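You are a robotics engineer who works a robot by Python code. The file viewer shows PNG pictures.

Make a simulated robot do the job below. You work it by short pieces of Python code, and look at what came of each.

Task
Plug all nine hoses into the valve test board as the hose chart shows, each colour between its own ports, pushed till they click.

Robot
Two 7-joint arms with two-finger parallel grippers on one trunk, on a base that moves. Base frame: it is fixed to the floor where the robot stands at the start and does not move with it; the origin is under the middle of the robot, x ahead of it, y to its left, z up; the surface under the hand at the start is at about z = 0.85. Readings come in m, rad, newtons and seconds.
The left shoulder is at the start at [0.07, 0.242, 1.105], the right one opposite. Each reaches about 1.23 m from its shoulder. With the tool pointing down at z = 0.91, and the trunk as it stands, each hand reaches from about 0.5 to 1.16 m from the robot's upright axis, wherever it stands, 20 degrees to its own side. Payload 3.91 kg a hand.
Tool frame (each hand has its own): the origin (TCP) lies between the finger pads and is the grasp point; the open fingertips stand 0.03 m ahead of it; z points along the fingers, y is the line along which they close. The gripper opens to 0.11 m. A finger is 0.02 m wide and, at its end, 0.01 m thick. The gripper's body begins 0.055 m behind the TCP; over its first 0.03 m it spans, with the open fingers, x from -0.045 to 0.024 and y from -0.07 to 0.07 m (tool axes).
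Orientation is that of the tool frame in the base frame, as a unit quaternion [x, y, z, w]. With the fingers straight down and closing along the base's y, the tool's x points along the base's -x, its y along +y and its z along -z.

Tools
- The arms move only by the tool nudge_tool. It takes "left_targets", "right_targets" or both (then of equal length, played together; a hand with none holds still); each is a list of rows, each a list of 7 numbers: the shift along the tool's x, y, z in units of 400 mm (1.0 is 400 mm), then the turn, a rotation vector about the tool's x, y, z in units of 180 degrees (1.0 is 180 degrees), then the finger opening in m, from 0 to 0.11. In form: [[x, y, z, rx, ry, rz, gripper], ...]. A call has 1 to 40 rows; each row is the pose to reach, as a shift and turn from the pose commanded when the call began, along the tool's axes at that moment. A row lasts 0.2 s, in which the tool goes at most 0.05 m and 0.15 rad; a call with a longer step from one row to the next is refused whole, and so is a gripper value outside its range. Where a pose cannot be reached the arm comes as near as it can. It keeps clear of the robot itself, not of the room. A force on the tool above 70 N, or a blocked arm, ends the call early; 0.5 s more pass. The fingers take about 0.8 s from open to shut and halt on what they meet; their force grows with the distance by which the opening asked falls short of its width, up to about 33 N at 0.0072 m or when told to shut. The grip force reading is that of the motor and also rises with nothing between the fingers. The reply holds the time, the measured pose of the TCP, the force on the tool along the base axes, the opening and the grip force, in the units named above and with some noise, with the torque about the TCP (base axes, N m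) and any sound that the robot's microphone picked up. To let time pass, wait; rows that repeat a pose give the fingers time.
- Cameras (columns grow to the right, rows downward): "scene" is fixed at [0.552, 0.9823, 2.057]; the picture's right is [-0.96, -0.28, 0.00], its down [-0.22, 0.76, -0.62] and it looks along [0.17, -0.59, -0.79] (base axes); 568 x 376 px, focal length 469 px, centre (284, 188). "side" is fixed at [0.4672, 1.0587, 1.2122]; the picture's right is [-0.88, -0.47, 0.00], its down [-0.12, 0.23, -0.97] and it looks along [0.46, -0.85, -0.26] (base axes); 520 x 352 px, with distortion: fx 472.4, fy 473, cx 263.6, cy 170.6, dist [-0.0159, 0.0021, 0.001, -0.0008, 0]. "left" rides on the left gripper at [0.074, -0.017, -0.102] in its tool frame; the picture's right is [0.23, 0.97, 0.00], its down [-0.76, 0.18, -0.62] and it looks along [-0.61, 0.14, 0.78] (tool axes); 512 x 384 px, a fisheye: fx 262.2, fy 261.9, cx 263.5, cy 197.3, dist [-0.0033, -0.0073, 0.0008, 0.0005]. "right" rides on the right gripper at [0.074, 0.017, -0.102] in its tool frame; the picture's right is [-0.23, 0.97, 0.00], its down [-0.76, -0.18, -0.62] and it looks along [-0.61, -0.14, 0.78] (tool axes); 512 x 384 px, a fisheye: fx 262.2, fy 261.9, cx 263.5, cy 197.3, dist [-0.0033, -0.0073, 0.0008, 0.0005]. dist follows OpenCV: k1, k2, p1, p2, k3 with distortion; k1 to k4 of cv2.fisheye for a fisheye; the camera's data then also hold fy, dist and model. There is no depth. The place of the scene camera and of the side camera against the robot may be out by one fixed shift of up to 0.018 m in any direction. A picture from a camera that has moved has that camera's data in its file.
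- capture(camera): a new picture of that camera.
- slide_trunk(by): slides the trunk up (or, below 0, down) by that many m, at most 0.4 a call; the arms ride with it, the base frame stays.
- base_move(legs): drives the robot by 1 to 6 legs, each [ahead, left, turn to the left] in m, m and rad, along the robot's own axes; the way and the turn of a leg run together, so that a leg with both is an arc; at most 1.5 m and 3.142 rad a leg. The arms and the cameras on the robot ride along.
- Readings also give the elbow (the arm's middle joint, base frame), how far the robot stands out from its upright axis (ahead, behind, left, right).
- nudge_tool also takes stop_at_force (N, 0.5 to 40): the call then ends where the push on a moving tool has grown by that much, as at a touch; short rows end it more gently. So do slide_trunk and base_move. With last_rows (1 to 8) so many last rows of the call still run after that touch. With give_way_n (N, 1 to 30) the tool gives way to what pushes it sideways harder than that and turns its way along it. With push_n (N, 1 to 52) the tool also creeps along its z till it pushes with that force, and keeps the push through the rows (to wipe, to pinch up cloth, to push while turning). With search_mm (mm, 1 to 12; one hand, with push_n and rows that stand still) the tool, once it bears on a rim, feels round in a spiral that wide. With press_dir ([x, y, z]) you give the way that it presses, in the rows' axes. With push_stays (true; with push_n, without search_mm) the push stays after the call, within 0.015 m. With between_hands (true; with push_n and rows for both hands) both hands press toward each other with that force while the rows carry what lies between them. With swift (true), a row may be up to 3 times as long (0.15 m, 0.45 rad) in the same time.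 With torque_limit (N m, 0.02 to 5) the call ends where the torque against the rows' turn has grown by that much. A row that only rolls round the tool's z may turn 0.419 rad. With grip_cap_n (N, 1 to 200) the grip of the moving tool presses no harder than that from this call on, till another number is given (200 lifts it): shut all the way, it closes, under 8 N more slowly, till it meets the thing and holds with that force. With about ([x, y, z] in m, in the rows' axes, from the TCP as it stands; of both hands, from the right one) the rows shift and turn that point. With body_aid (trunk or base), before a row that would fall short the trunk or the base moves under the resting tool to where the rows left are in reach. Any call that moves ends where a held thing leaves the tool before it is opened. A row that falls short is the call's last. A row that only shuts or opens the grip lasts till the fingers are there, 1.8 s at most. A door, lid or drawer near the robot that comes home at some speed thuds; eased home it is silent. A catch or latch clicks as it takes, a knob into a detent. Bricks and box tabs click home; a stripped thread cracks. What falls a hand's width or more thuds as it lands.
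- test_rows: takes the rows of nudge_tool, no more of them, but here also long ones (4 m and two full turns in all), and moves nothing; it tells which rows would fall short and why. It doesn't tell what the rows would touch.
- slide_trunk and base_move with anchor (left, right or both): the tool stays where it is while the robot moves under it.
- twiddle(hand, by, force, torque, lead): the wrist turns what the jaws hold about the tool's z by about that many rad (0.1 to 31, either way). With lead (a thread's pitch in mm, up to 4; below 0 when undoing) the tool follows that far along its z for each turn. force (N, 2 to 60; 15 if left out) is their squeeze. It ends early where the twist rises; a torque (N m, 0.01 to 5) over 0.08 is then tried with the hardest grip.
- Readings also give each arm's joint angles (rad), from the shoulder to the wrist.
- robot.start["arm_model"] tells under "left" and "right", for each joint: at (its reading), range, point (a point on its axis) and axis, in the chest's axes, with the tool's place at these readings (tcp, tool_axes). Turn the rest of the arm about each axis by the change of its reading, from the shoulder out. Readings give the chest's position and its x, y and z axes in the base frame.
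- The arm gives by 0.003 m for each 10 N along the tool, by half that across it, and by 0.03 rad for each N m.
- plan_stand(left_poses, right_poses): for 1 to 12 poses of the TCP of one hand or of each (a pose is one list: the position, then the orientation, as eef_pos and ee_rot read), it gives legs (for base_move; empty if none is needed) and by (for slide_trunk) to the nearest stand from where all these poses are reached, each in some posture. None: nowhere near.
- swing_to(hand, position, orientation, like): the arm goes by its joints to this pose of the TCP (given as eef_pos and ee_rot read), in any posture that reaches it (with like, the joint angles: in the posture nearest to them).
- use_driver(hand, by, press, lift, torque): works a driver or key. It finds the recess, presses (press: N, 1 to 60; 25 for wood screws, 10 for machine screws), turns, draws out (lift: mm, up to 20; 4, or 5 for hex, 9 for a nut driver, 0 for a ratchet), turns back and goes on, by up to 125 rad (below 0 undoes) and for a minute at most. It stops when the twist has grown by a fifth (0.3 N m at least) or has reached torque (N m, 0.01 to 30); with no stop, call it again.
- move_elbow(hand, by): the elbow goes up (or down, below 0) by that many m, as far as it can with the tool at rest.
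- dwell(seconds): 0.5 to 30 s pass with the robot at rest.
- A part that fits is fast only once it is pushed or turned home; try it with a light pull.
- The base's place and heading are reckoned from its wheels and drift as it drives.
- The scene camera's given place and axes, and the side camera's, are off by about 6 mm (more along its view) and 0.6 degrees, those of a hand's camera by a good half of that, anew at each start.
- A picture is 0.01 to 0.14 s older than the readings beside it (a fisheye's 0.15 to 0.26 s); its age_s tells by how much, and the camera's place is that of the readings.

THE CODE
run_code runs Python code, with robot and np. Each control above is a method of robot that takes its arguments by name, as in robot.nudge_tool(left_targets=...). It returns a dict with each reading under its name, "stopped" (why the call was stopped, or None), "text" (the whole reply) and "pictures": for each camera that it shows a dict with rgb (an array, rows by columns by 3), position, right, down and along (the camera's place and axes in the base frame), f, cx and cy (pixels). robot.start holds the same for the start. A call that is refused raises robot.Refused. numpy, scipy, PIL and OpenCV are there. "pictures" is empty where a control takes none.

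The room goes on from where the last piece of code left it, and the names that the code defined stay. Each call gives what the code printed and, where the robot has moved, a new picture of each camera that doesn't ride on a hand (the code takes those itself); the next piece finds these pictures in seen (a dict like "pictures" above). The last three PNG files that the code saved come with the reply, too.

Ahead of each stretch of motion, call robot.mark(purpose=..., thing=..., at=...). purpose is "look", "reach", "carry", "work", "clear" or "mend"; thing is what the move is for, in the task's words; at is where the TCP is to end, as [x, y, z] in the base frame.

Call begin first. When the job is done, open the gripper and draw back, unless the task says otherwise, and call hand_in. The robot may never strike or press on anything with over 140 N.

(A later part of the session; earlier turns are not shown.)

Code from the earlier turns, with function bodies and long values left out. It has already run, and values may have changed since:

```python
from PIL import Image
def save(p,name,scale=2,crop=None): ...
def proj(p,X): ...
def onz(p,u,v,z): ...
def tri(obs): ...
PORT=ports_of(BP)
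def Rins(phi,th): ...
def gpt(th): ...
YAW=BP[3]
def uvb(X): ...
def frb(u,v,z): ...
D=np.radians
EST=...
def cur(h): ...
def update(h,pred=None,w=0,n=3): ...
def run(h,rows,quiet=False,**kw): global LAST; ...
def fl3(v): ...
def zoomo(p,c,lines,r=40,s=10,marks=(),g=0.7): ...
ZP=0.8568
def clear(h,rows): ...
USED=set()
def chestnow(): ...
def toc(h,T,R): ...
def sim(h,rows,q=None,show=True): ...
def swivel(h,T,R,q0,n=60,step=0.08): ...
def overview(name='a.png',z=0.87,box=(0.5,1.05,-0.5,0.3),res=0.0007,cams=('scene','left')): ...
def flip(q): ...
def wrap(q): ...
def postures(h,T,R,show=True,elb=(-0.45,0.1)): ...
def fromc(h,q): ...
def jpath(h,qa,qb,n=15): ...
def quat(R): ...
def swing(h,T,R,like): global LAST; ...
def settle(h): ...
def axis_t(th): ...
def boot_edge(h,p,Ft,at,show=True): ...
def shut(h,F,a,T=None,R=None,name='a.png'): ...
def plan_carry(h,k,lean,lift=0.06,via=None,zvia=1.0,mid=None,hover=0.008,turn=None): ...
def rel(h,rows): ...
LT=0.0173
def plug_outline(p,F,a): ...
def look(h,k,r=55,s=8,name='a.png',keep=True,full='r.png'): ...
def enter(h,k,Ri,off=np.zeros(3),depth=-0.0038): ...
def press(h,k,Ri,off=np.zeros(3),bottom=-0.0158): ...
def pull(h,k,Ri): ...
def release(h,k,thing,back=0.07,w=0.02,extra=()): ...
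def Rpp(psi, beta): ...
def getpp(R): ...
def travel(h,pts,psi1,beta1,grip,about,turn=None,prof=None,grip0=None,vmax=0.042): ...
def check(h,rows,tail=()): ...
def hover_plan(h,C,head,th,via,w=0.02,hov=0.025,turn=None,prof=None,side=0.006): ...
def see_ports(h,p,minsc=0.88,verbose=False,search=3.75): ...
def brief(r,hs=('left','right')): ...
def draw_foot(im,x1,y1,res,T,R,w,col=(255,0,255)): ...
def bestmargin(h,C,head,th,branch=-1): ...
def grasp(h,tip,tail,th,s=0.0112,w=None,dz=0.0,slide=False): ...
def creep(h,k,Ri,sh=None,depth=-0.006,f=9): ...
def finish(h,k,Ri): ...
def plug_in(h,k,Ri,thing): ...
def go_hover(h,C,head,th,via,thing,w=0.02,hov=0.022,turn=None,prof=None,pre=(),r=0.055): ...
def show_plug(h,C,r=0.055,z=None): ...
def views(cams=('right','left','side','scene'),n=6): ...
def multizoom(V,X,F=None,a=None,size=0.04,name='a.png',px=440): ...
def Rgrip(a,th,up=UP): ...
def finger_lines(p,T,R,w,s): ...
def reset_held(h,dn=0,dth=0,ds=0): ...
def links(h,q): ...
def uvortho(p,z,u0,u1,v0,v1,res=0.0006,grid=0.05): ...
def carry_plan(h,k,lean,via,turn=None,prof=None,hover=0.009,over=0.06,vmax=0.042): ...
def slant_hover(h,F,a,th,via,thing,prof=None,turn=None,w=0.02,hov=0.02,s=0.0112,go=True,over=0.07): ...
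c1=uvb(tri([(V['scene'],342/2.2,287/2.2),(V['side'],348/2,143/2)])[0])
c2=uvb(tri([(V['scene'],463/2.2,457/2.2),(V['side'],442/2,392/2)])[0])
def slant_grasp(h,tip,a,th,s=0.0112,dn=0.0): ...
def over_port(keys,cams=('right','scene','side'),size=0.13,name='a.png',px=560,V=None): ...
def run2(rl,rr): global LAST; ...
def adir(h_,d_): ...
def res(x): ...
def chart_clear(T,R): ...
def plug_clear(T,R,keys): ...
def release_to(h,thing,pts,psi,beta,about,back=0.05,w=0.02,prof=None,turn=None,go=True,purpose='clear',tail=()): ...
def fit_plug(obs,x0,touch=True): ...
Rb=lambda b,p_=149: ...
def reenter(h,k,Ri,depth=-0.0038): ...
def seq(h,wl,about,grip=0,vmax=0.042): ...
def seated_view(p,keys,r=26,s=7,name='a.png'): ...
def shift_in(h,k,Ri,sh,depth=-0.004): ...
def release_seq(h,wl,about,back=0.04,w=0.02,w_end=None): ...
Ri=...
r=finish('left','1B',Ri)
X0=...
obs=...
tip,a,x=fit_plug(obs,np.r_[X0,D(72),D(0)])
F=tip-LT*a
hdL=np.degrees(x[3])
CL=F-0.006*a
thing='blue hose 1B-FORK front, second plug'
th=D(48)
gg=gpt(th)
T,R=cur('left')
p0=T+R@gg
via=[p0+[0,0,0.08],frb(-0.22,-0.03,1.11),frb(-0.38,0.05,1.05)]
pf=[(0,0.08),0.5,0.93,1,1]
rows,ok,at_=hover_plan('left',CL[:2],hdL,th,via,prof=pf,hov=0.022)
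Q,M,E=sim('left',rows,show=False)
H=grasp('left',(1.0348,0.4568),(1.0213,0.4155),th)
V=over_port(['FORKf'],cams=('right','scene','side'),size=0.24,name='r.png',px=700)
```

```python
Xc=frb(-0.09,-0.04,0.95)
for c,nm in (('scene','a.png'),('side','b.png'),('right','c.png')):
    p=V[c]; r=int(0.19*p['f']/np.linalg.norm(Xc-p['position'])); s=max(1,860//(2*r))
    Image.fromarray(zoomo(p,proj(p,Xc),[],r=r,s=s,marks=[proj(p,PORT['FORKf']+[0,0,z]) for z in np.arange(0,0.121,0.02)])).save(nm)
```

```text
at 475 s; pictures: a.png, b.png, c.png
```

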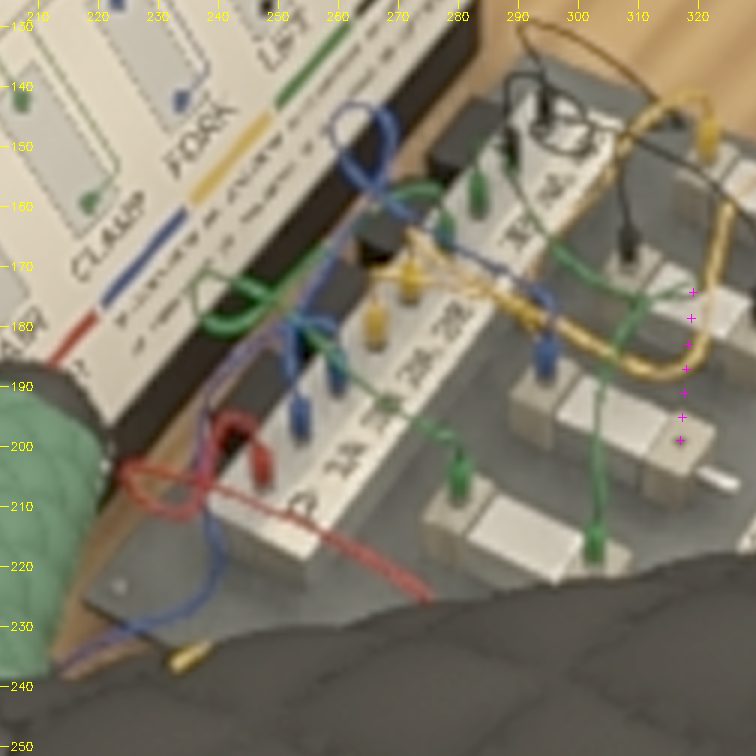

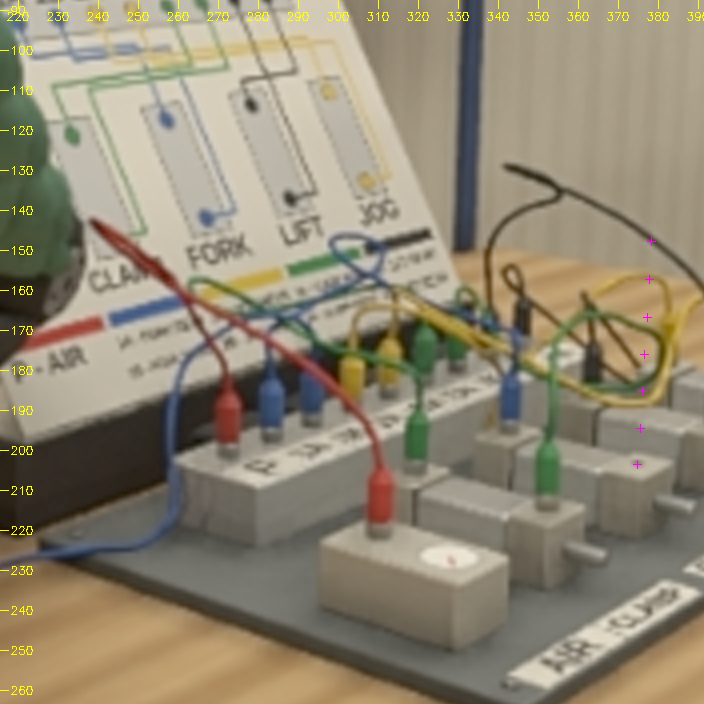

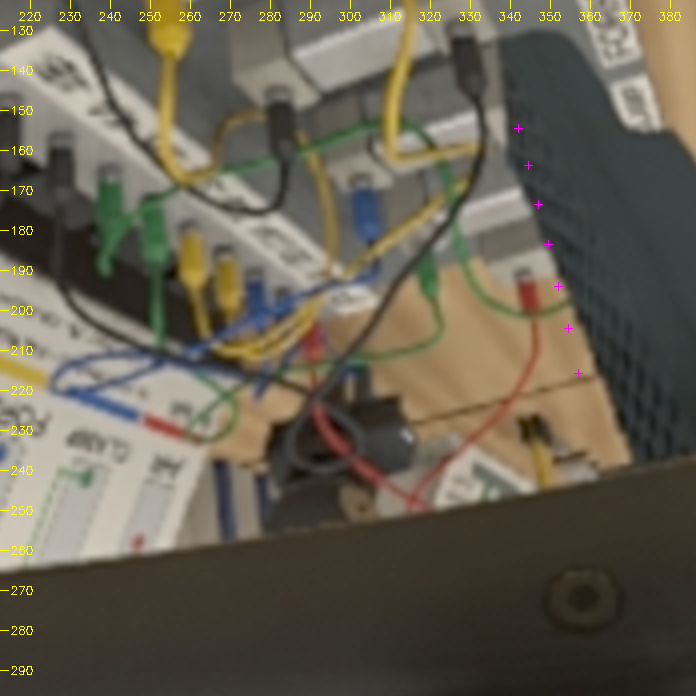

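```python
thing='blue hose, second plug into FORK front'
T,R=cur('left'); p0=T+R@H['tip']; bI=np.degrees(H['th'])+90; lean=-3; pI=np.degrees(YAW)+180+lean; Ri=Rins(YAW+D(lean),H['th']); X=PORT['FORKf']
wl=[(p0+[0,0,0.04],72,50),(frb(-0.37,0.085,1.05),78,72),(frb(-0.21,0.07,1.13),105,88),(frb(-0.07,-0.04,1.12),145,105),(frb(-0.015,-0.17,1.01),pI-2,bI-8),(X+[0,0,0.045],pI,bI),(X+[0,0,0.010],pI,bI)]
rows=seq('left',wl,H['tip']); ok=check('left',rows); Q,M,E=sim('left',rows,show=False); print(np.round(M.min(0),2),M.argmin(0))
print(np.round([np.linalg.norm(T+R@(H['tip']-0.043*H['at'])-PORT['1B']-[0,0,0.034]) for T,R,_ in rows],2))
if ok and M[:,3].min()>0.04:
    robot.mark(purpose='carry',thing=thing,at=fl3(rows[-1][0])); run('left',rows); settle('left'); look('left','FORKf')
    V=views(); T,R=EST['left']
    multizoom(V,PORT['FORKf']+[0,0,0.01],T+R@H['Ft'],R@H['at'],size=0.03,name='b.png')
```

```text
sim end [ 1.16  0.5  -2.06  2.25  0.04 -1.64  1.97] min margin 0.11 j4 row 19 maxerr 0.0002
clear body/fingers/chart [0.0628 0.0216 0.0336] [0 0 0] 24
24 rows: every row is in reach
[1.36 0.9  0.45 0.11 1.32 0.34 1.03] [ 8 23  0 19  9 21 23]
[0.32 0.32 0.31 0.31 0.31 0.3  0.3  0.29 0.28 0.27 0.25 0.24 0.23 0.23 0.23 0.23 0.22 0.22 0.22 0.22 0.2  0.19 0.18 0.18]
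left pos [0.6813 0.1205 0.9478] F [0.6, 0.5, -0.1] M [-0.01, 0.0, 0.04] w 0.0115 q [ 1.14  0.51 -2.05  2.25  0.02 -1.64  1.95]
   t: 480.0
  err mm [-0.   1.6 -1.7] rot [ 0.0007 -0.0027 -0.0014]
{'FORKf': array([-1.8, -2.2])}
{'FORKf': array([-1.8, -2.2])}
tip mm [0.1 1.1 8.9]
at 480 s; pictures: scene, side, a.png, r.png, b.png
```

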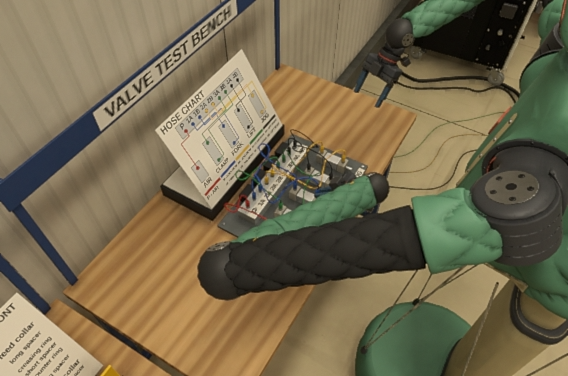

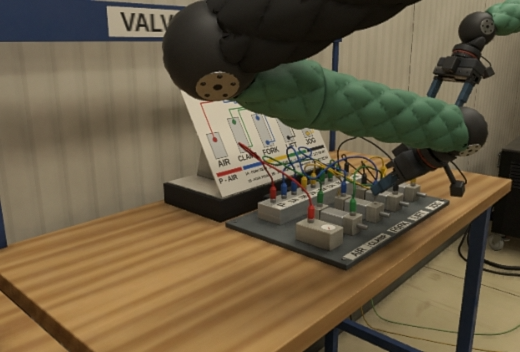

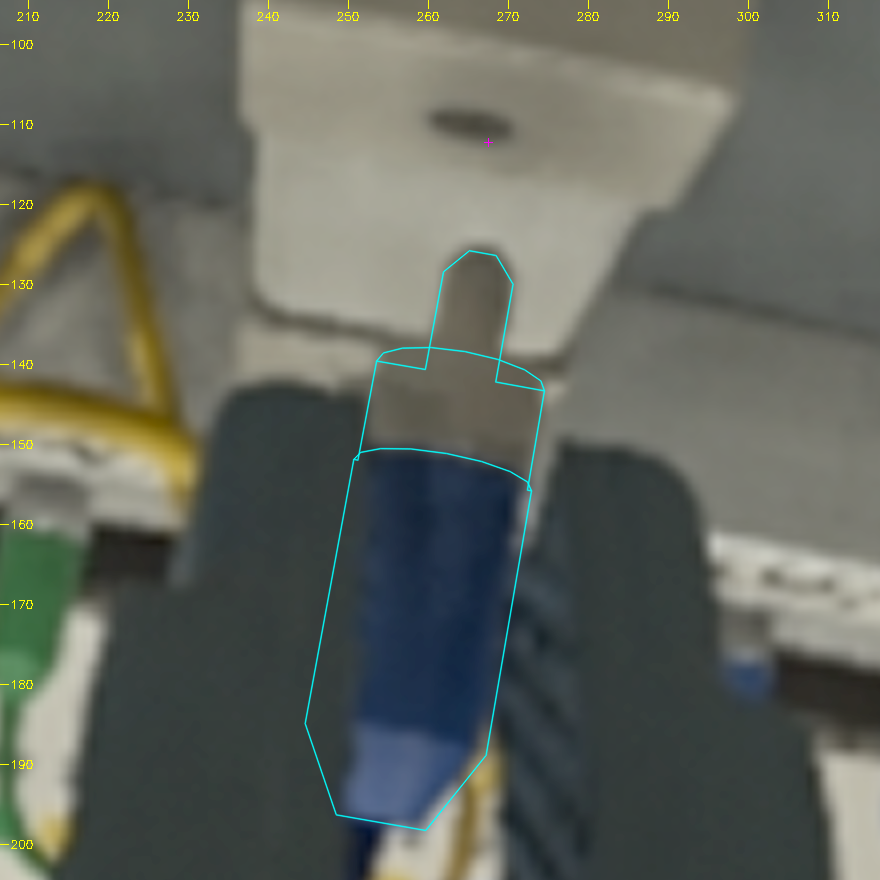

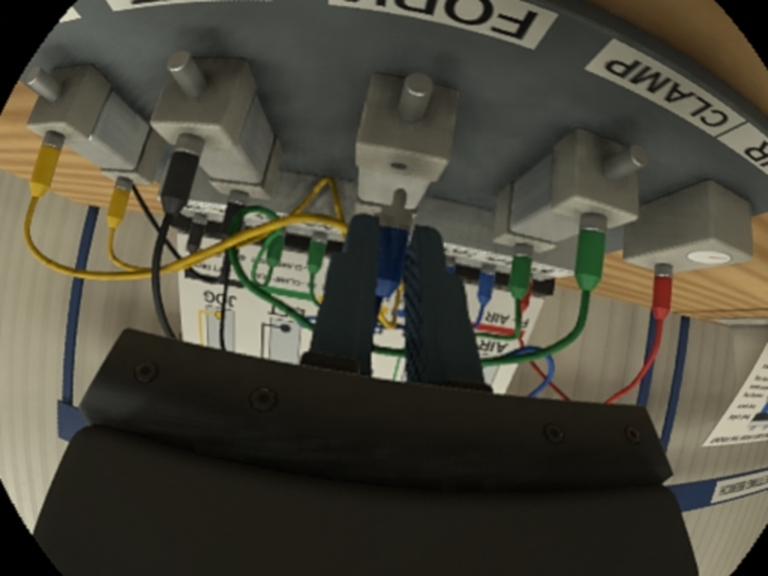

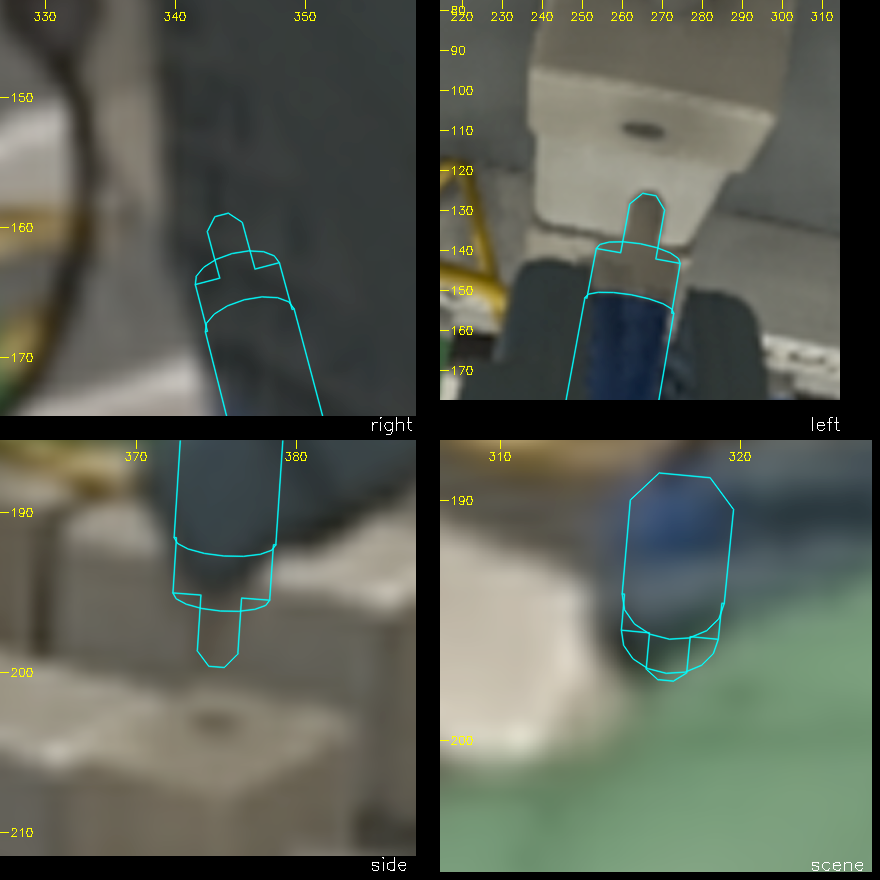

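```python
LAST=robot.dwell(seconds=0.5); update('left',EST['left'],2,n=5); look('left','FORKf')
V=views(('left',)); seated_view(V['left'],['JOGf','LIFTf','CLAMPf','AIR','CLAMPr','JOGr'],r=28,s=8,name='b.png')
```

```text
{'FORKf': array([-0.4, -0.2])}
tip mm [0.1 1.3 8.8]
at 481 s; pictures: scene, side, a.png, r.png, b.png
```

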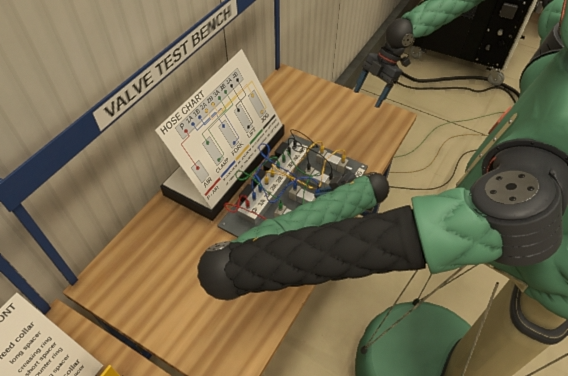

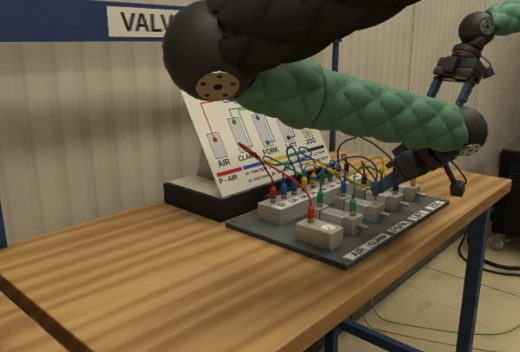

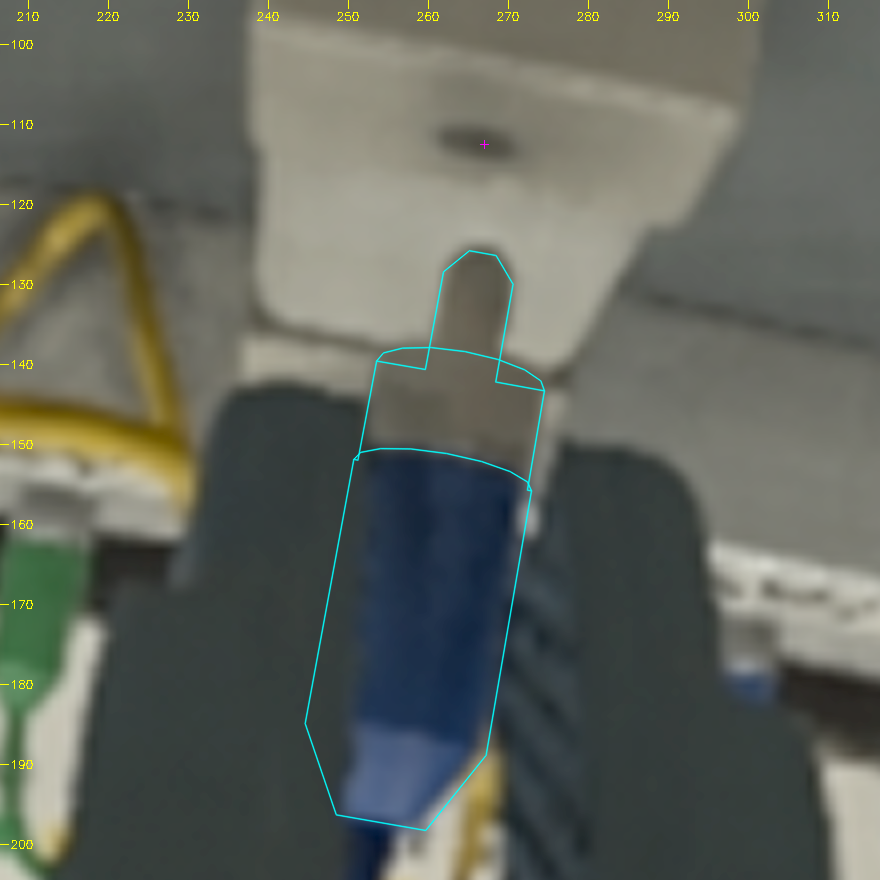

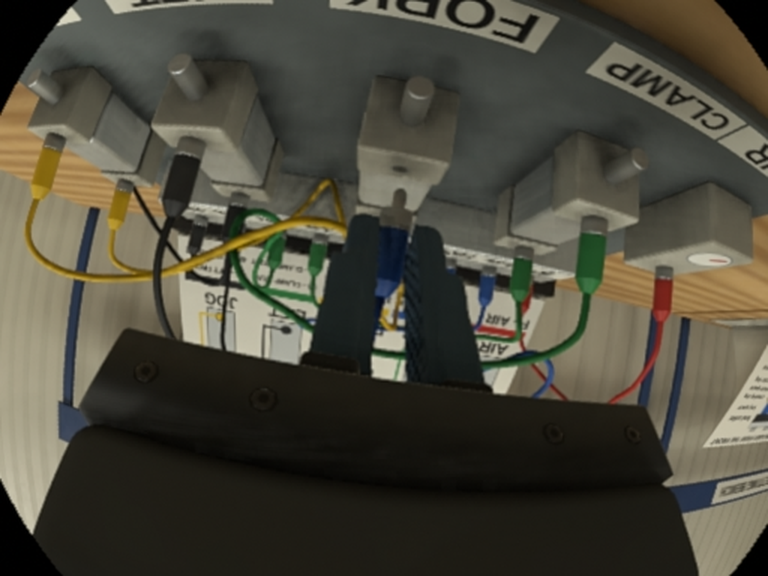

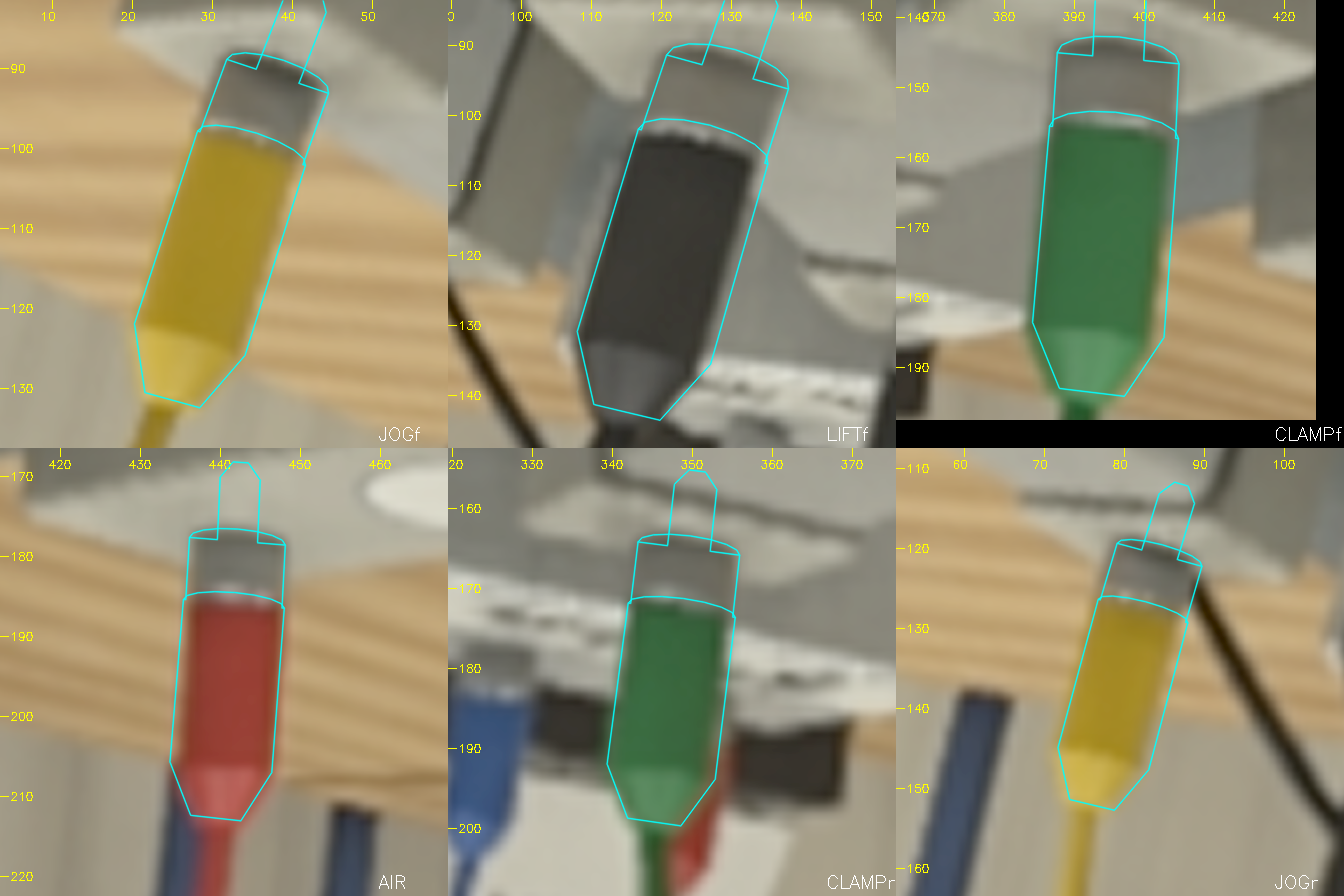

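```python
T,R=EST['left']; EST['left']=(T+0.0005*R[:,1],R)
r=plug_in('left','FORKf',Ri,thing); print(r)
```

```text
left pos [0.681  0.1165 0.9398] F [-1.4, 1.4, 1.5] M [0.04, 0.02, 0.03] w 0.0115 q [ 1.12  0.5  -2.04  2.23  0.01 -1.64  1.95]
   t: 482.7 ; stopped in row 7 (left hand): the force on the tool changed by as much as was asked; the commanded pose now lies on the row's line, as far along as the tool got
  err mm [-0.2 -2.2  3.5] rot [ 0.0025 -0.0069  0.0012]
{}
tip mm [ 0.1 -2.1 -0.2]
NOT IN HOLE
False
at 483 s; pictures: scene, side, a.png
```

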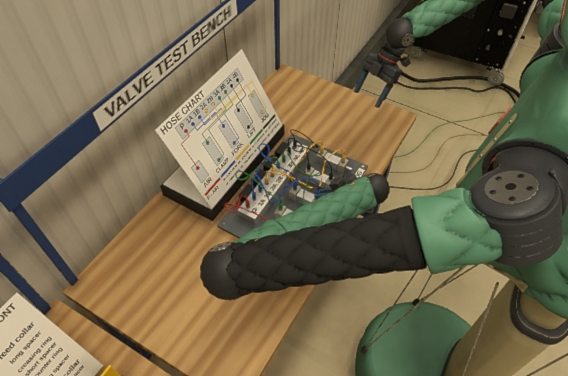

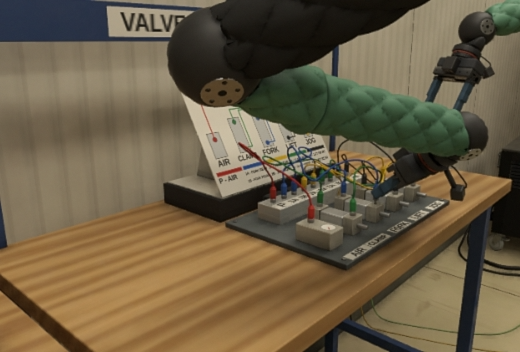

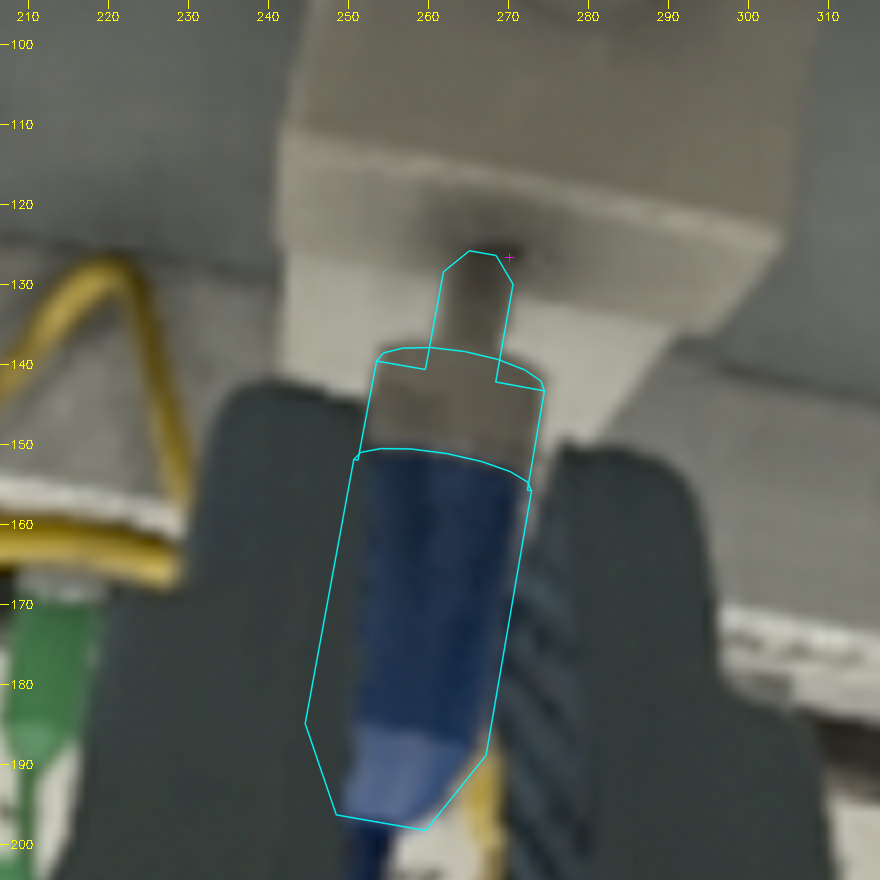

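```python
if shift_in('left','FORKf',Ri,(-0.0007,0.0016),depth=-0.003):
    r=finish('left','FORKf',Ri); print(r)
```

```text
left pos [0.6812 0.1192 0.9366] F [-0.6, 2.5, 4.5] M [0.07, -0.05, 0.1] w 0.0116 q [ 1.12  0.51 -2.04  2.23  0.01 -1.63  1.95]
   t: 484.2
  err mm [-0.1  0.7 -0.5] rot [ 0.0025 -0.0014  0.0026]
{}
tip mm [-0.6 -0.2 -3.3]
left pos [0.6813 0.1189 0.9304] F [2.5, 4.9, 20.7] M [-0.02, -0.58, 0.1] w 0.0116 q [ 1.1   0.51 -2.04  2.22 -0.02 -1.62  1.96]
   t: 485.9 ; heard: snap
  err mm [ 0.8 -0.1  5.8] rot [-0.0116 -0.0143  0.0062]
{}
tip mm [ 0.7 -0.1 -9.6]
left pos [0.6817 0.1192 0.9319] F [-1.0, 4.5, -8.9] M [0.26, 0.25, 0.09] w 0.0116 q [ 1.11  0.51 -2.04  2.22  0.02 -1.61  1.95]
   t: 486.9
  err mm [ 0.9 -0.  -2.7] rot [-0.0018  0.0141  0.0038]
{}
tip mm [-0.7  0.3 -6.5]
PULL WEAK
False
at 487 s; pictures: scene, side, a.png
```

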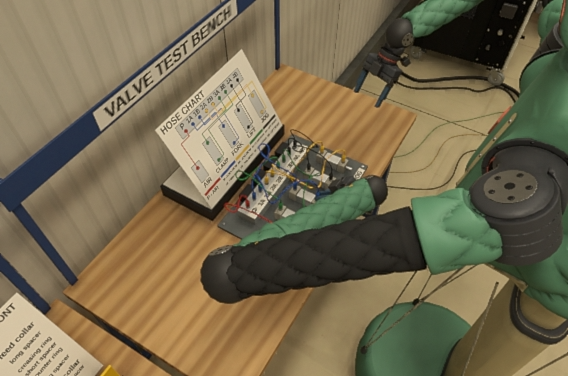

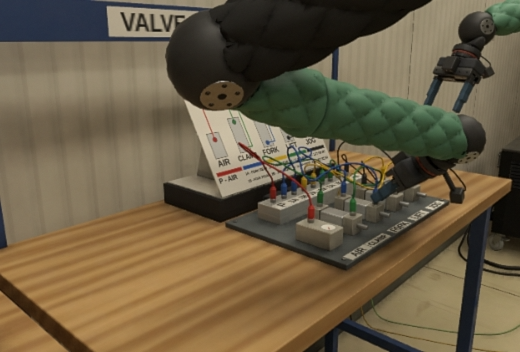

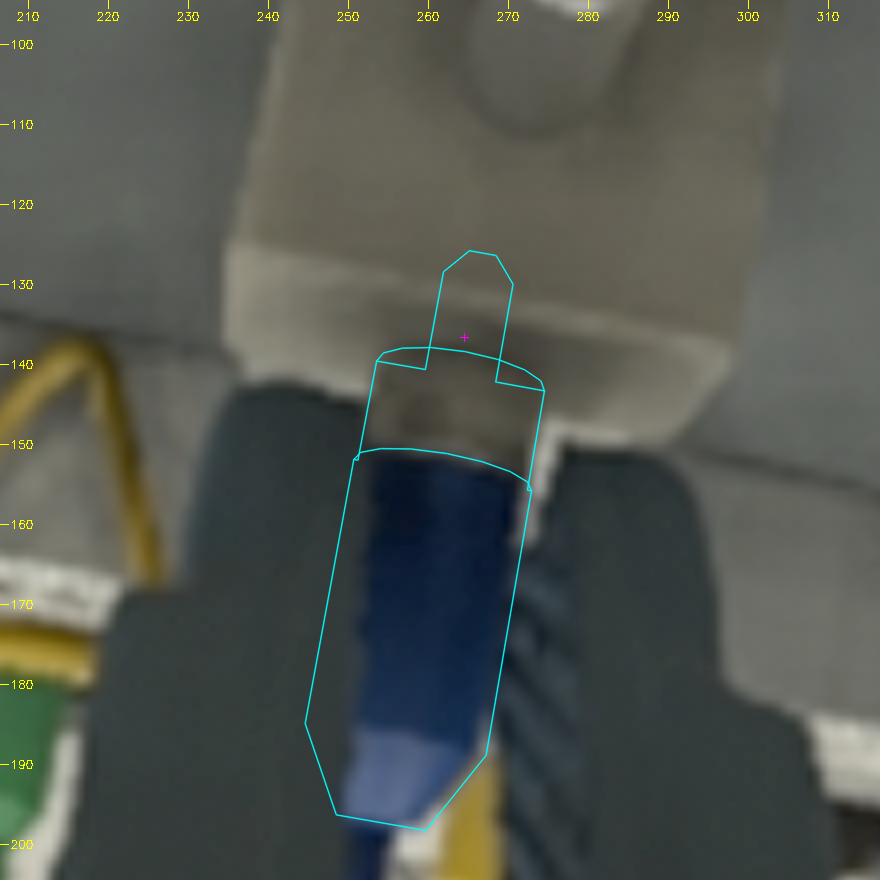

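```python
USED.add('FORKf'); release('left','FORKf',thing,back=0.05)
LAST=robot.dwell(seconds=0.5); update('left',EST['left'],1,n=3)
V=views(n=8); seated_view(V['left'],['JOGf','LIFTf','FORKf','CLAMPf','AIR','JOGr','LIFTr','CLAMPr'],r=26,s=8,name='a.png'); save(V['left'],'r.png',2)
```

```text
left pos [0.6448 0.1294 0.9651] F [-0.4, -0.8, 0.6] M [-0.03, -0.04, -0.01] w 0.0198 q [ 1.1   0.51 -2.04  2.32  0.01 -1.72  1.95]
   t: 489.4
  err mm [-0.5 -0.9 -0.8] rot [-0.0007  0.0048  0.0041]
{}
at 490 s; pictures: scene, side, a.png, r.png
```

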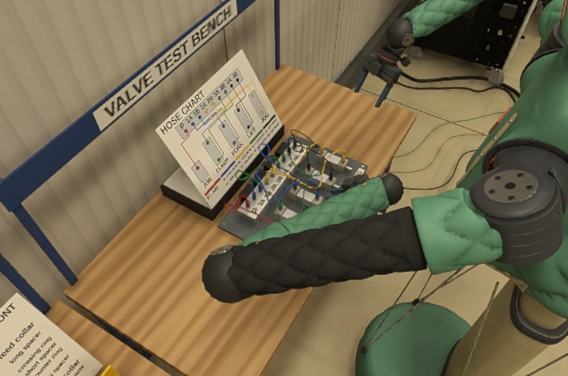

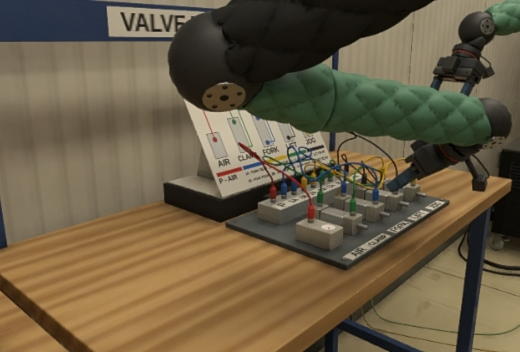

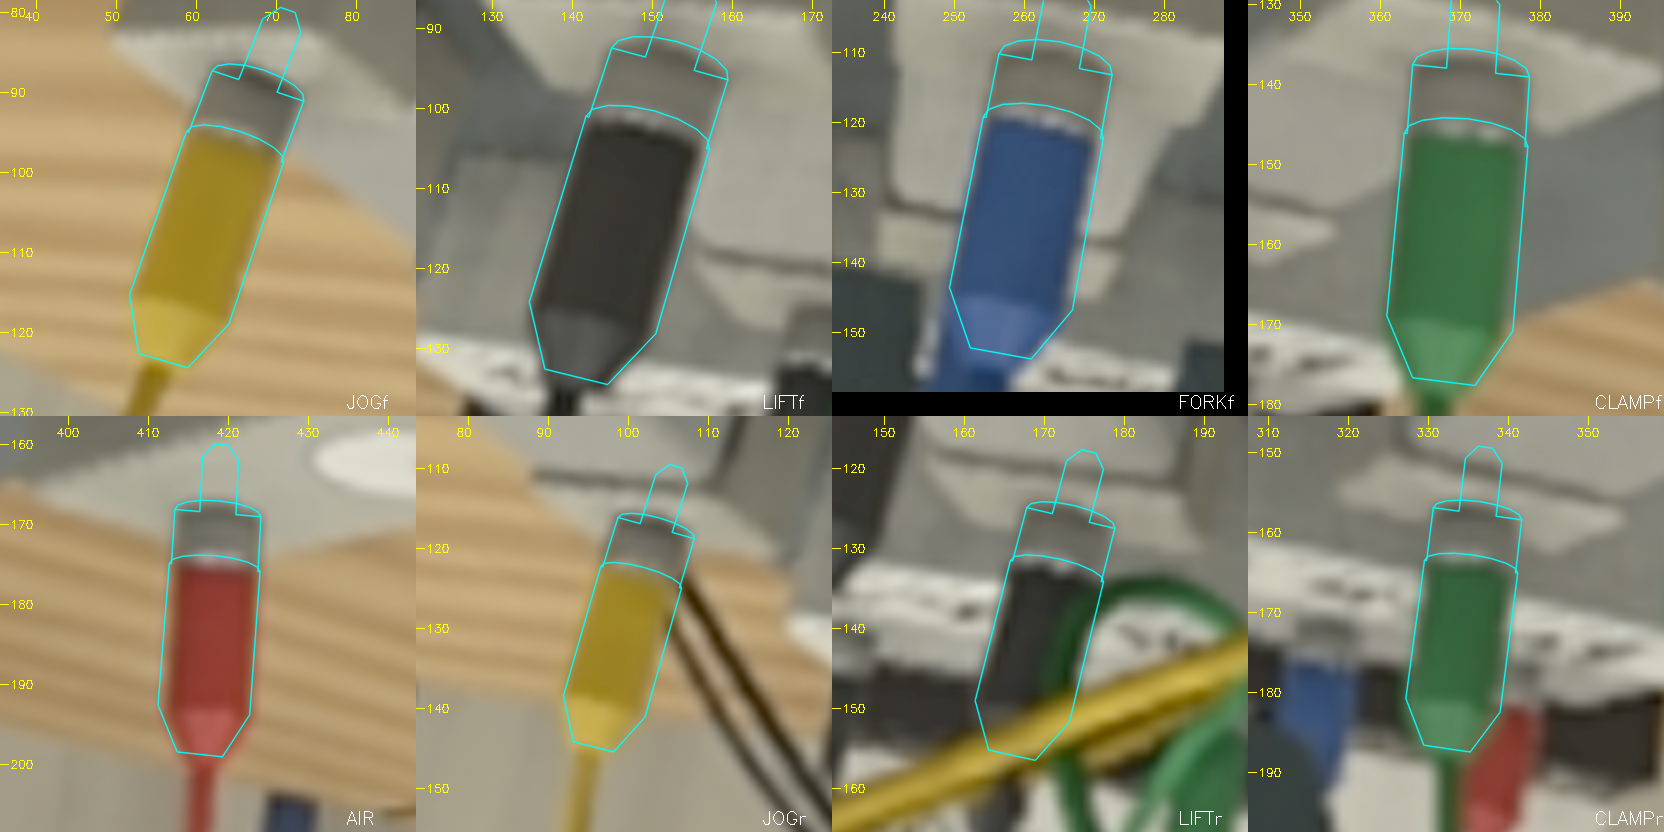

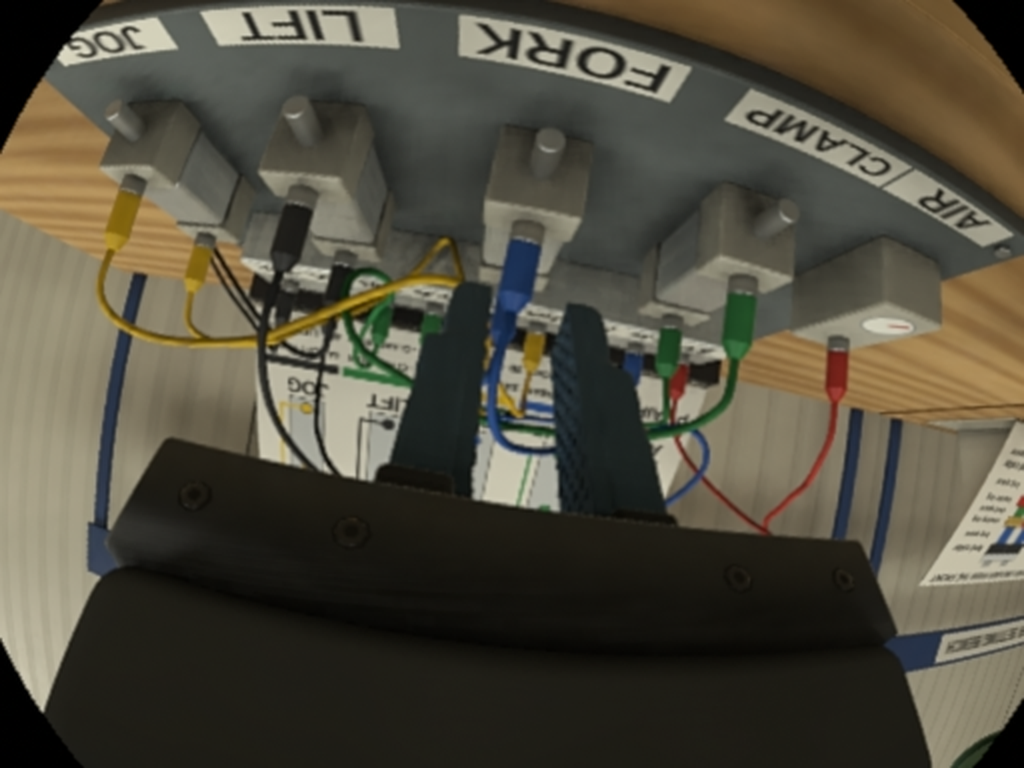

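```python
gg=gpt(D(50)); Pf=frb(-0.34,-0.15,1.08)
rows=seq('left',[(frb(-0.06,-0.22,0.975),158,112),(frb(-0.2,-0.21,1.02),128,103),(Pf,100,116)],gg,grip=0.02); n=len(rows)
rows=[(T,R,0.02+0.06*float(np.clip((i-n*0.5)/(n*0.4),0,1))) for i,(T,R,_) in enumerate(rows)]
ok=check('left',rows); Q,M,E=sim('left',rows,show=False); print(np.round(M.min(0),2),np.round(M[:,3],2))
if ok and M[:,3].min()>0.02:
    robot.mark(purpose='clear',thing='valve test board, all hoses in',at=fl3(rows[-1][0])); run('left',rows)
    LAST=robot.dwell(seconds=1.0); update('left',None,0,n=3); update('right',None,0,n=3)
    V=views(n=10); Xc=frb(0,-0.07,0.93)
    for c,nm in (('scene','a.png'),('side','b.png'),('left','c.png')):
        p=V[c]; r=int((0.27 if c!='left' else 0.2)*p['f']/np.linalg.norm(Xc-p['position'])); s=max(1,950//(2*r))
        Image.fromarray(zoomo(p,proj(p,Xc),[],r=r,s=s)).save(nm)
```

```text
sim end [ 1.74  1.43 -2.13  2.28  1.47 -0.82 -0.35] min margin 0.06 j4 row 6 maxerr 0.0001
clear body/fingers/chart [0.1245 0.0908 0.2747] [0 0 0] 13
13 rows: every row is in reach
[1.23 0.93 0.42 0.06 1.39 0.33 1.08] [0.18 0.15 0.13 0.11 0.08 0.06 0.06 0.07 0.08 0.11 0.16 0.21 0.23]
left pos [0.7976 0.446  1.0999] F [0.0, -0.1, -0.2] M [-0.02, 0.01, -0.02] w 0.0793 q [ 1.7   1.43 -2.09  2.28  1.47 -0.82 -0.35]
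   t: 493.2
  err mm [-0.8  3.1 -1.5] rot [-0.0066 -0.0018 -0.0028]
at 494 s; pictures: scene, side, a.png, b.png, c.png
```

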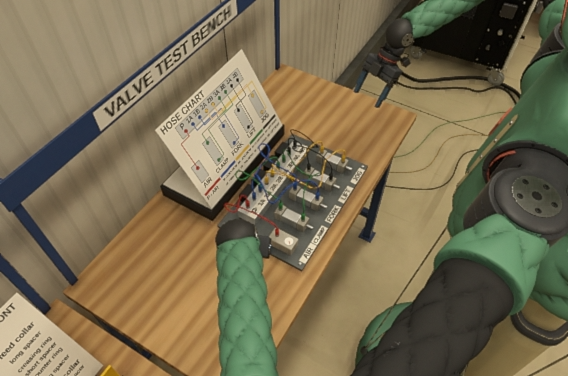

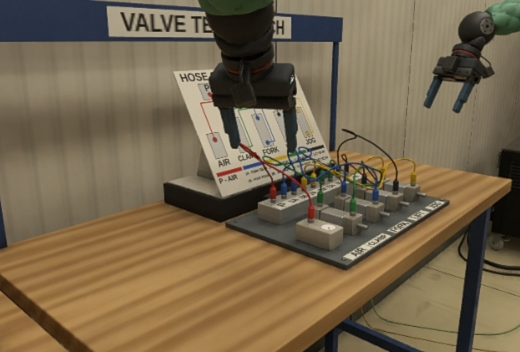

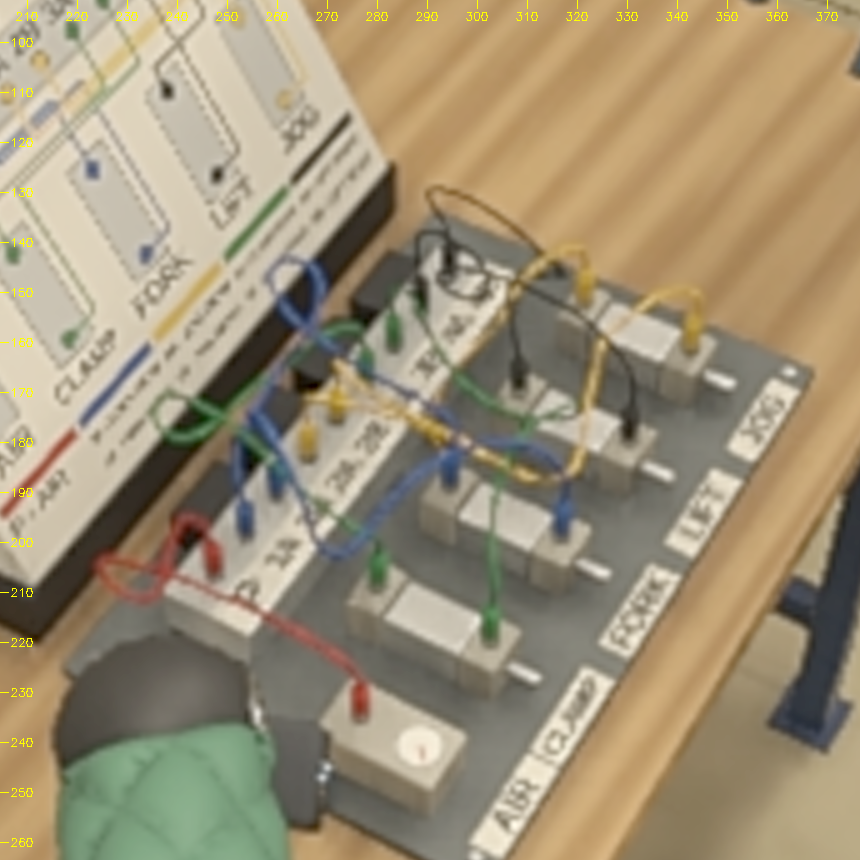

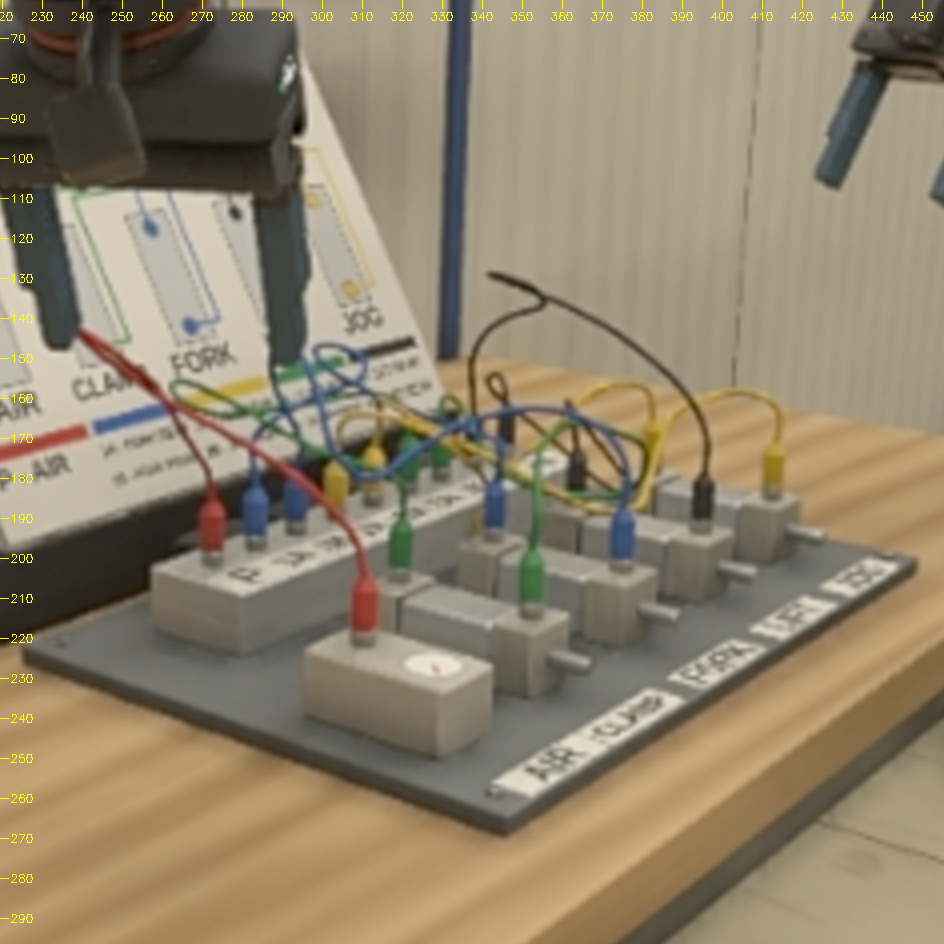

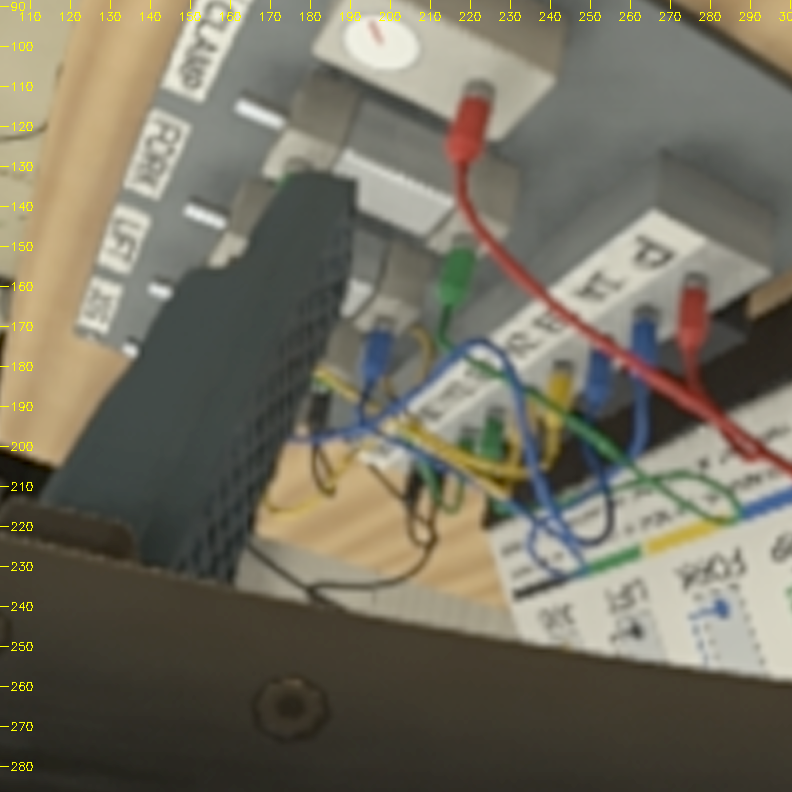

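```python
seated_view(V['left'],['P','1A','1B','2A','3A','FORKr'],r=16,s=13,name='a.png')
seated_view(V['right'],['4B','4A','3B','3A','2B','2A'],r=16,s=13,name='b.png')
g,e=tri([(V['side'],238.5,142.7),(V['scene'],224,204.5)]); T,R=cur('left')
tips=[T+R@np.array([0,y_,0.03]) for y_ in (-0.045,0.045)]; print('red curl',uvb(g),'gap to fingers',[round(float(np.linalg.norm(t_-g)),3) for t_ in tips])
p=V['scene']; print('chart corners now',proj(p,frb(*c1)),proj(p,frb(*c2)))
Image.fromarray(zoomo(p,(222,130),[],r=90,s=5,marks=[proj(p,frb(*c1)),proj(p,frb(*c2))])).save('c.png'); print(sorted(USED),len(USED),LAST['left_ft_force'],LAST['right_ft_force'])
```

```text
red curl [-0.2532 -0.0086  1.0444] gap to fingers [0.202, 0.154]
chart corners now [155.4729 130.4494] [210.3456 207.7561]
['1A', '1B', '2A', '2B', '3A', '3B', '4A', '4B', 'AIR', 'CLAMPf', 'CLAMPr', 'FORKf', 'FORKr', 'JOGf', 'JOGr', 'LIFTf', 'LIFTr', 'P'] 18 [-0.8, 0.1, 0.1] [-0.1, 0.0, 0.3]
at 494 s; pictures: a.png, b.png, c.png
```

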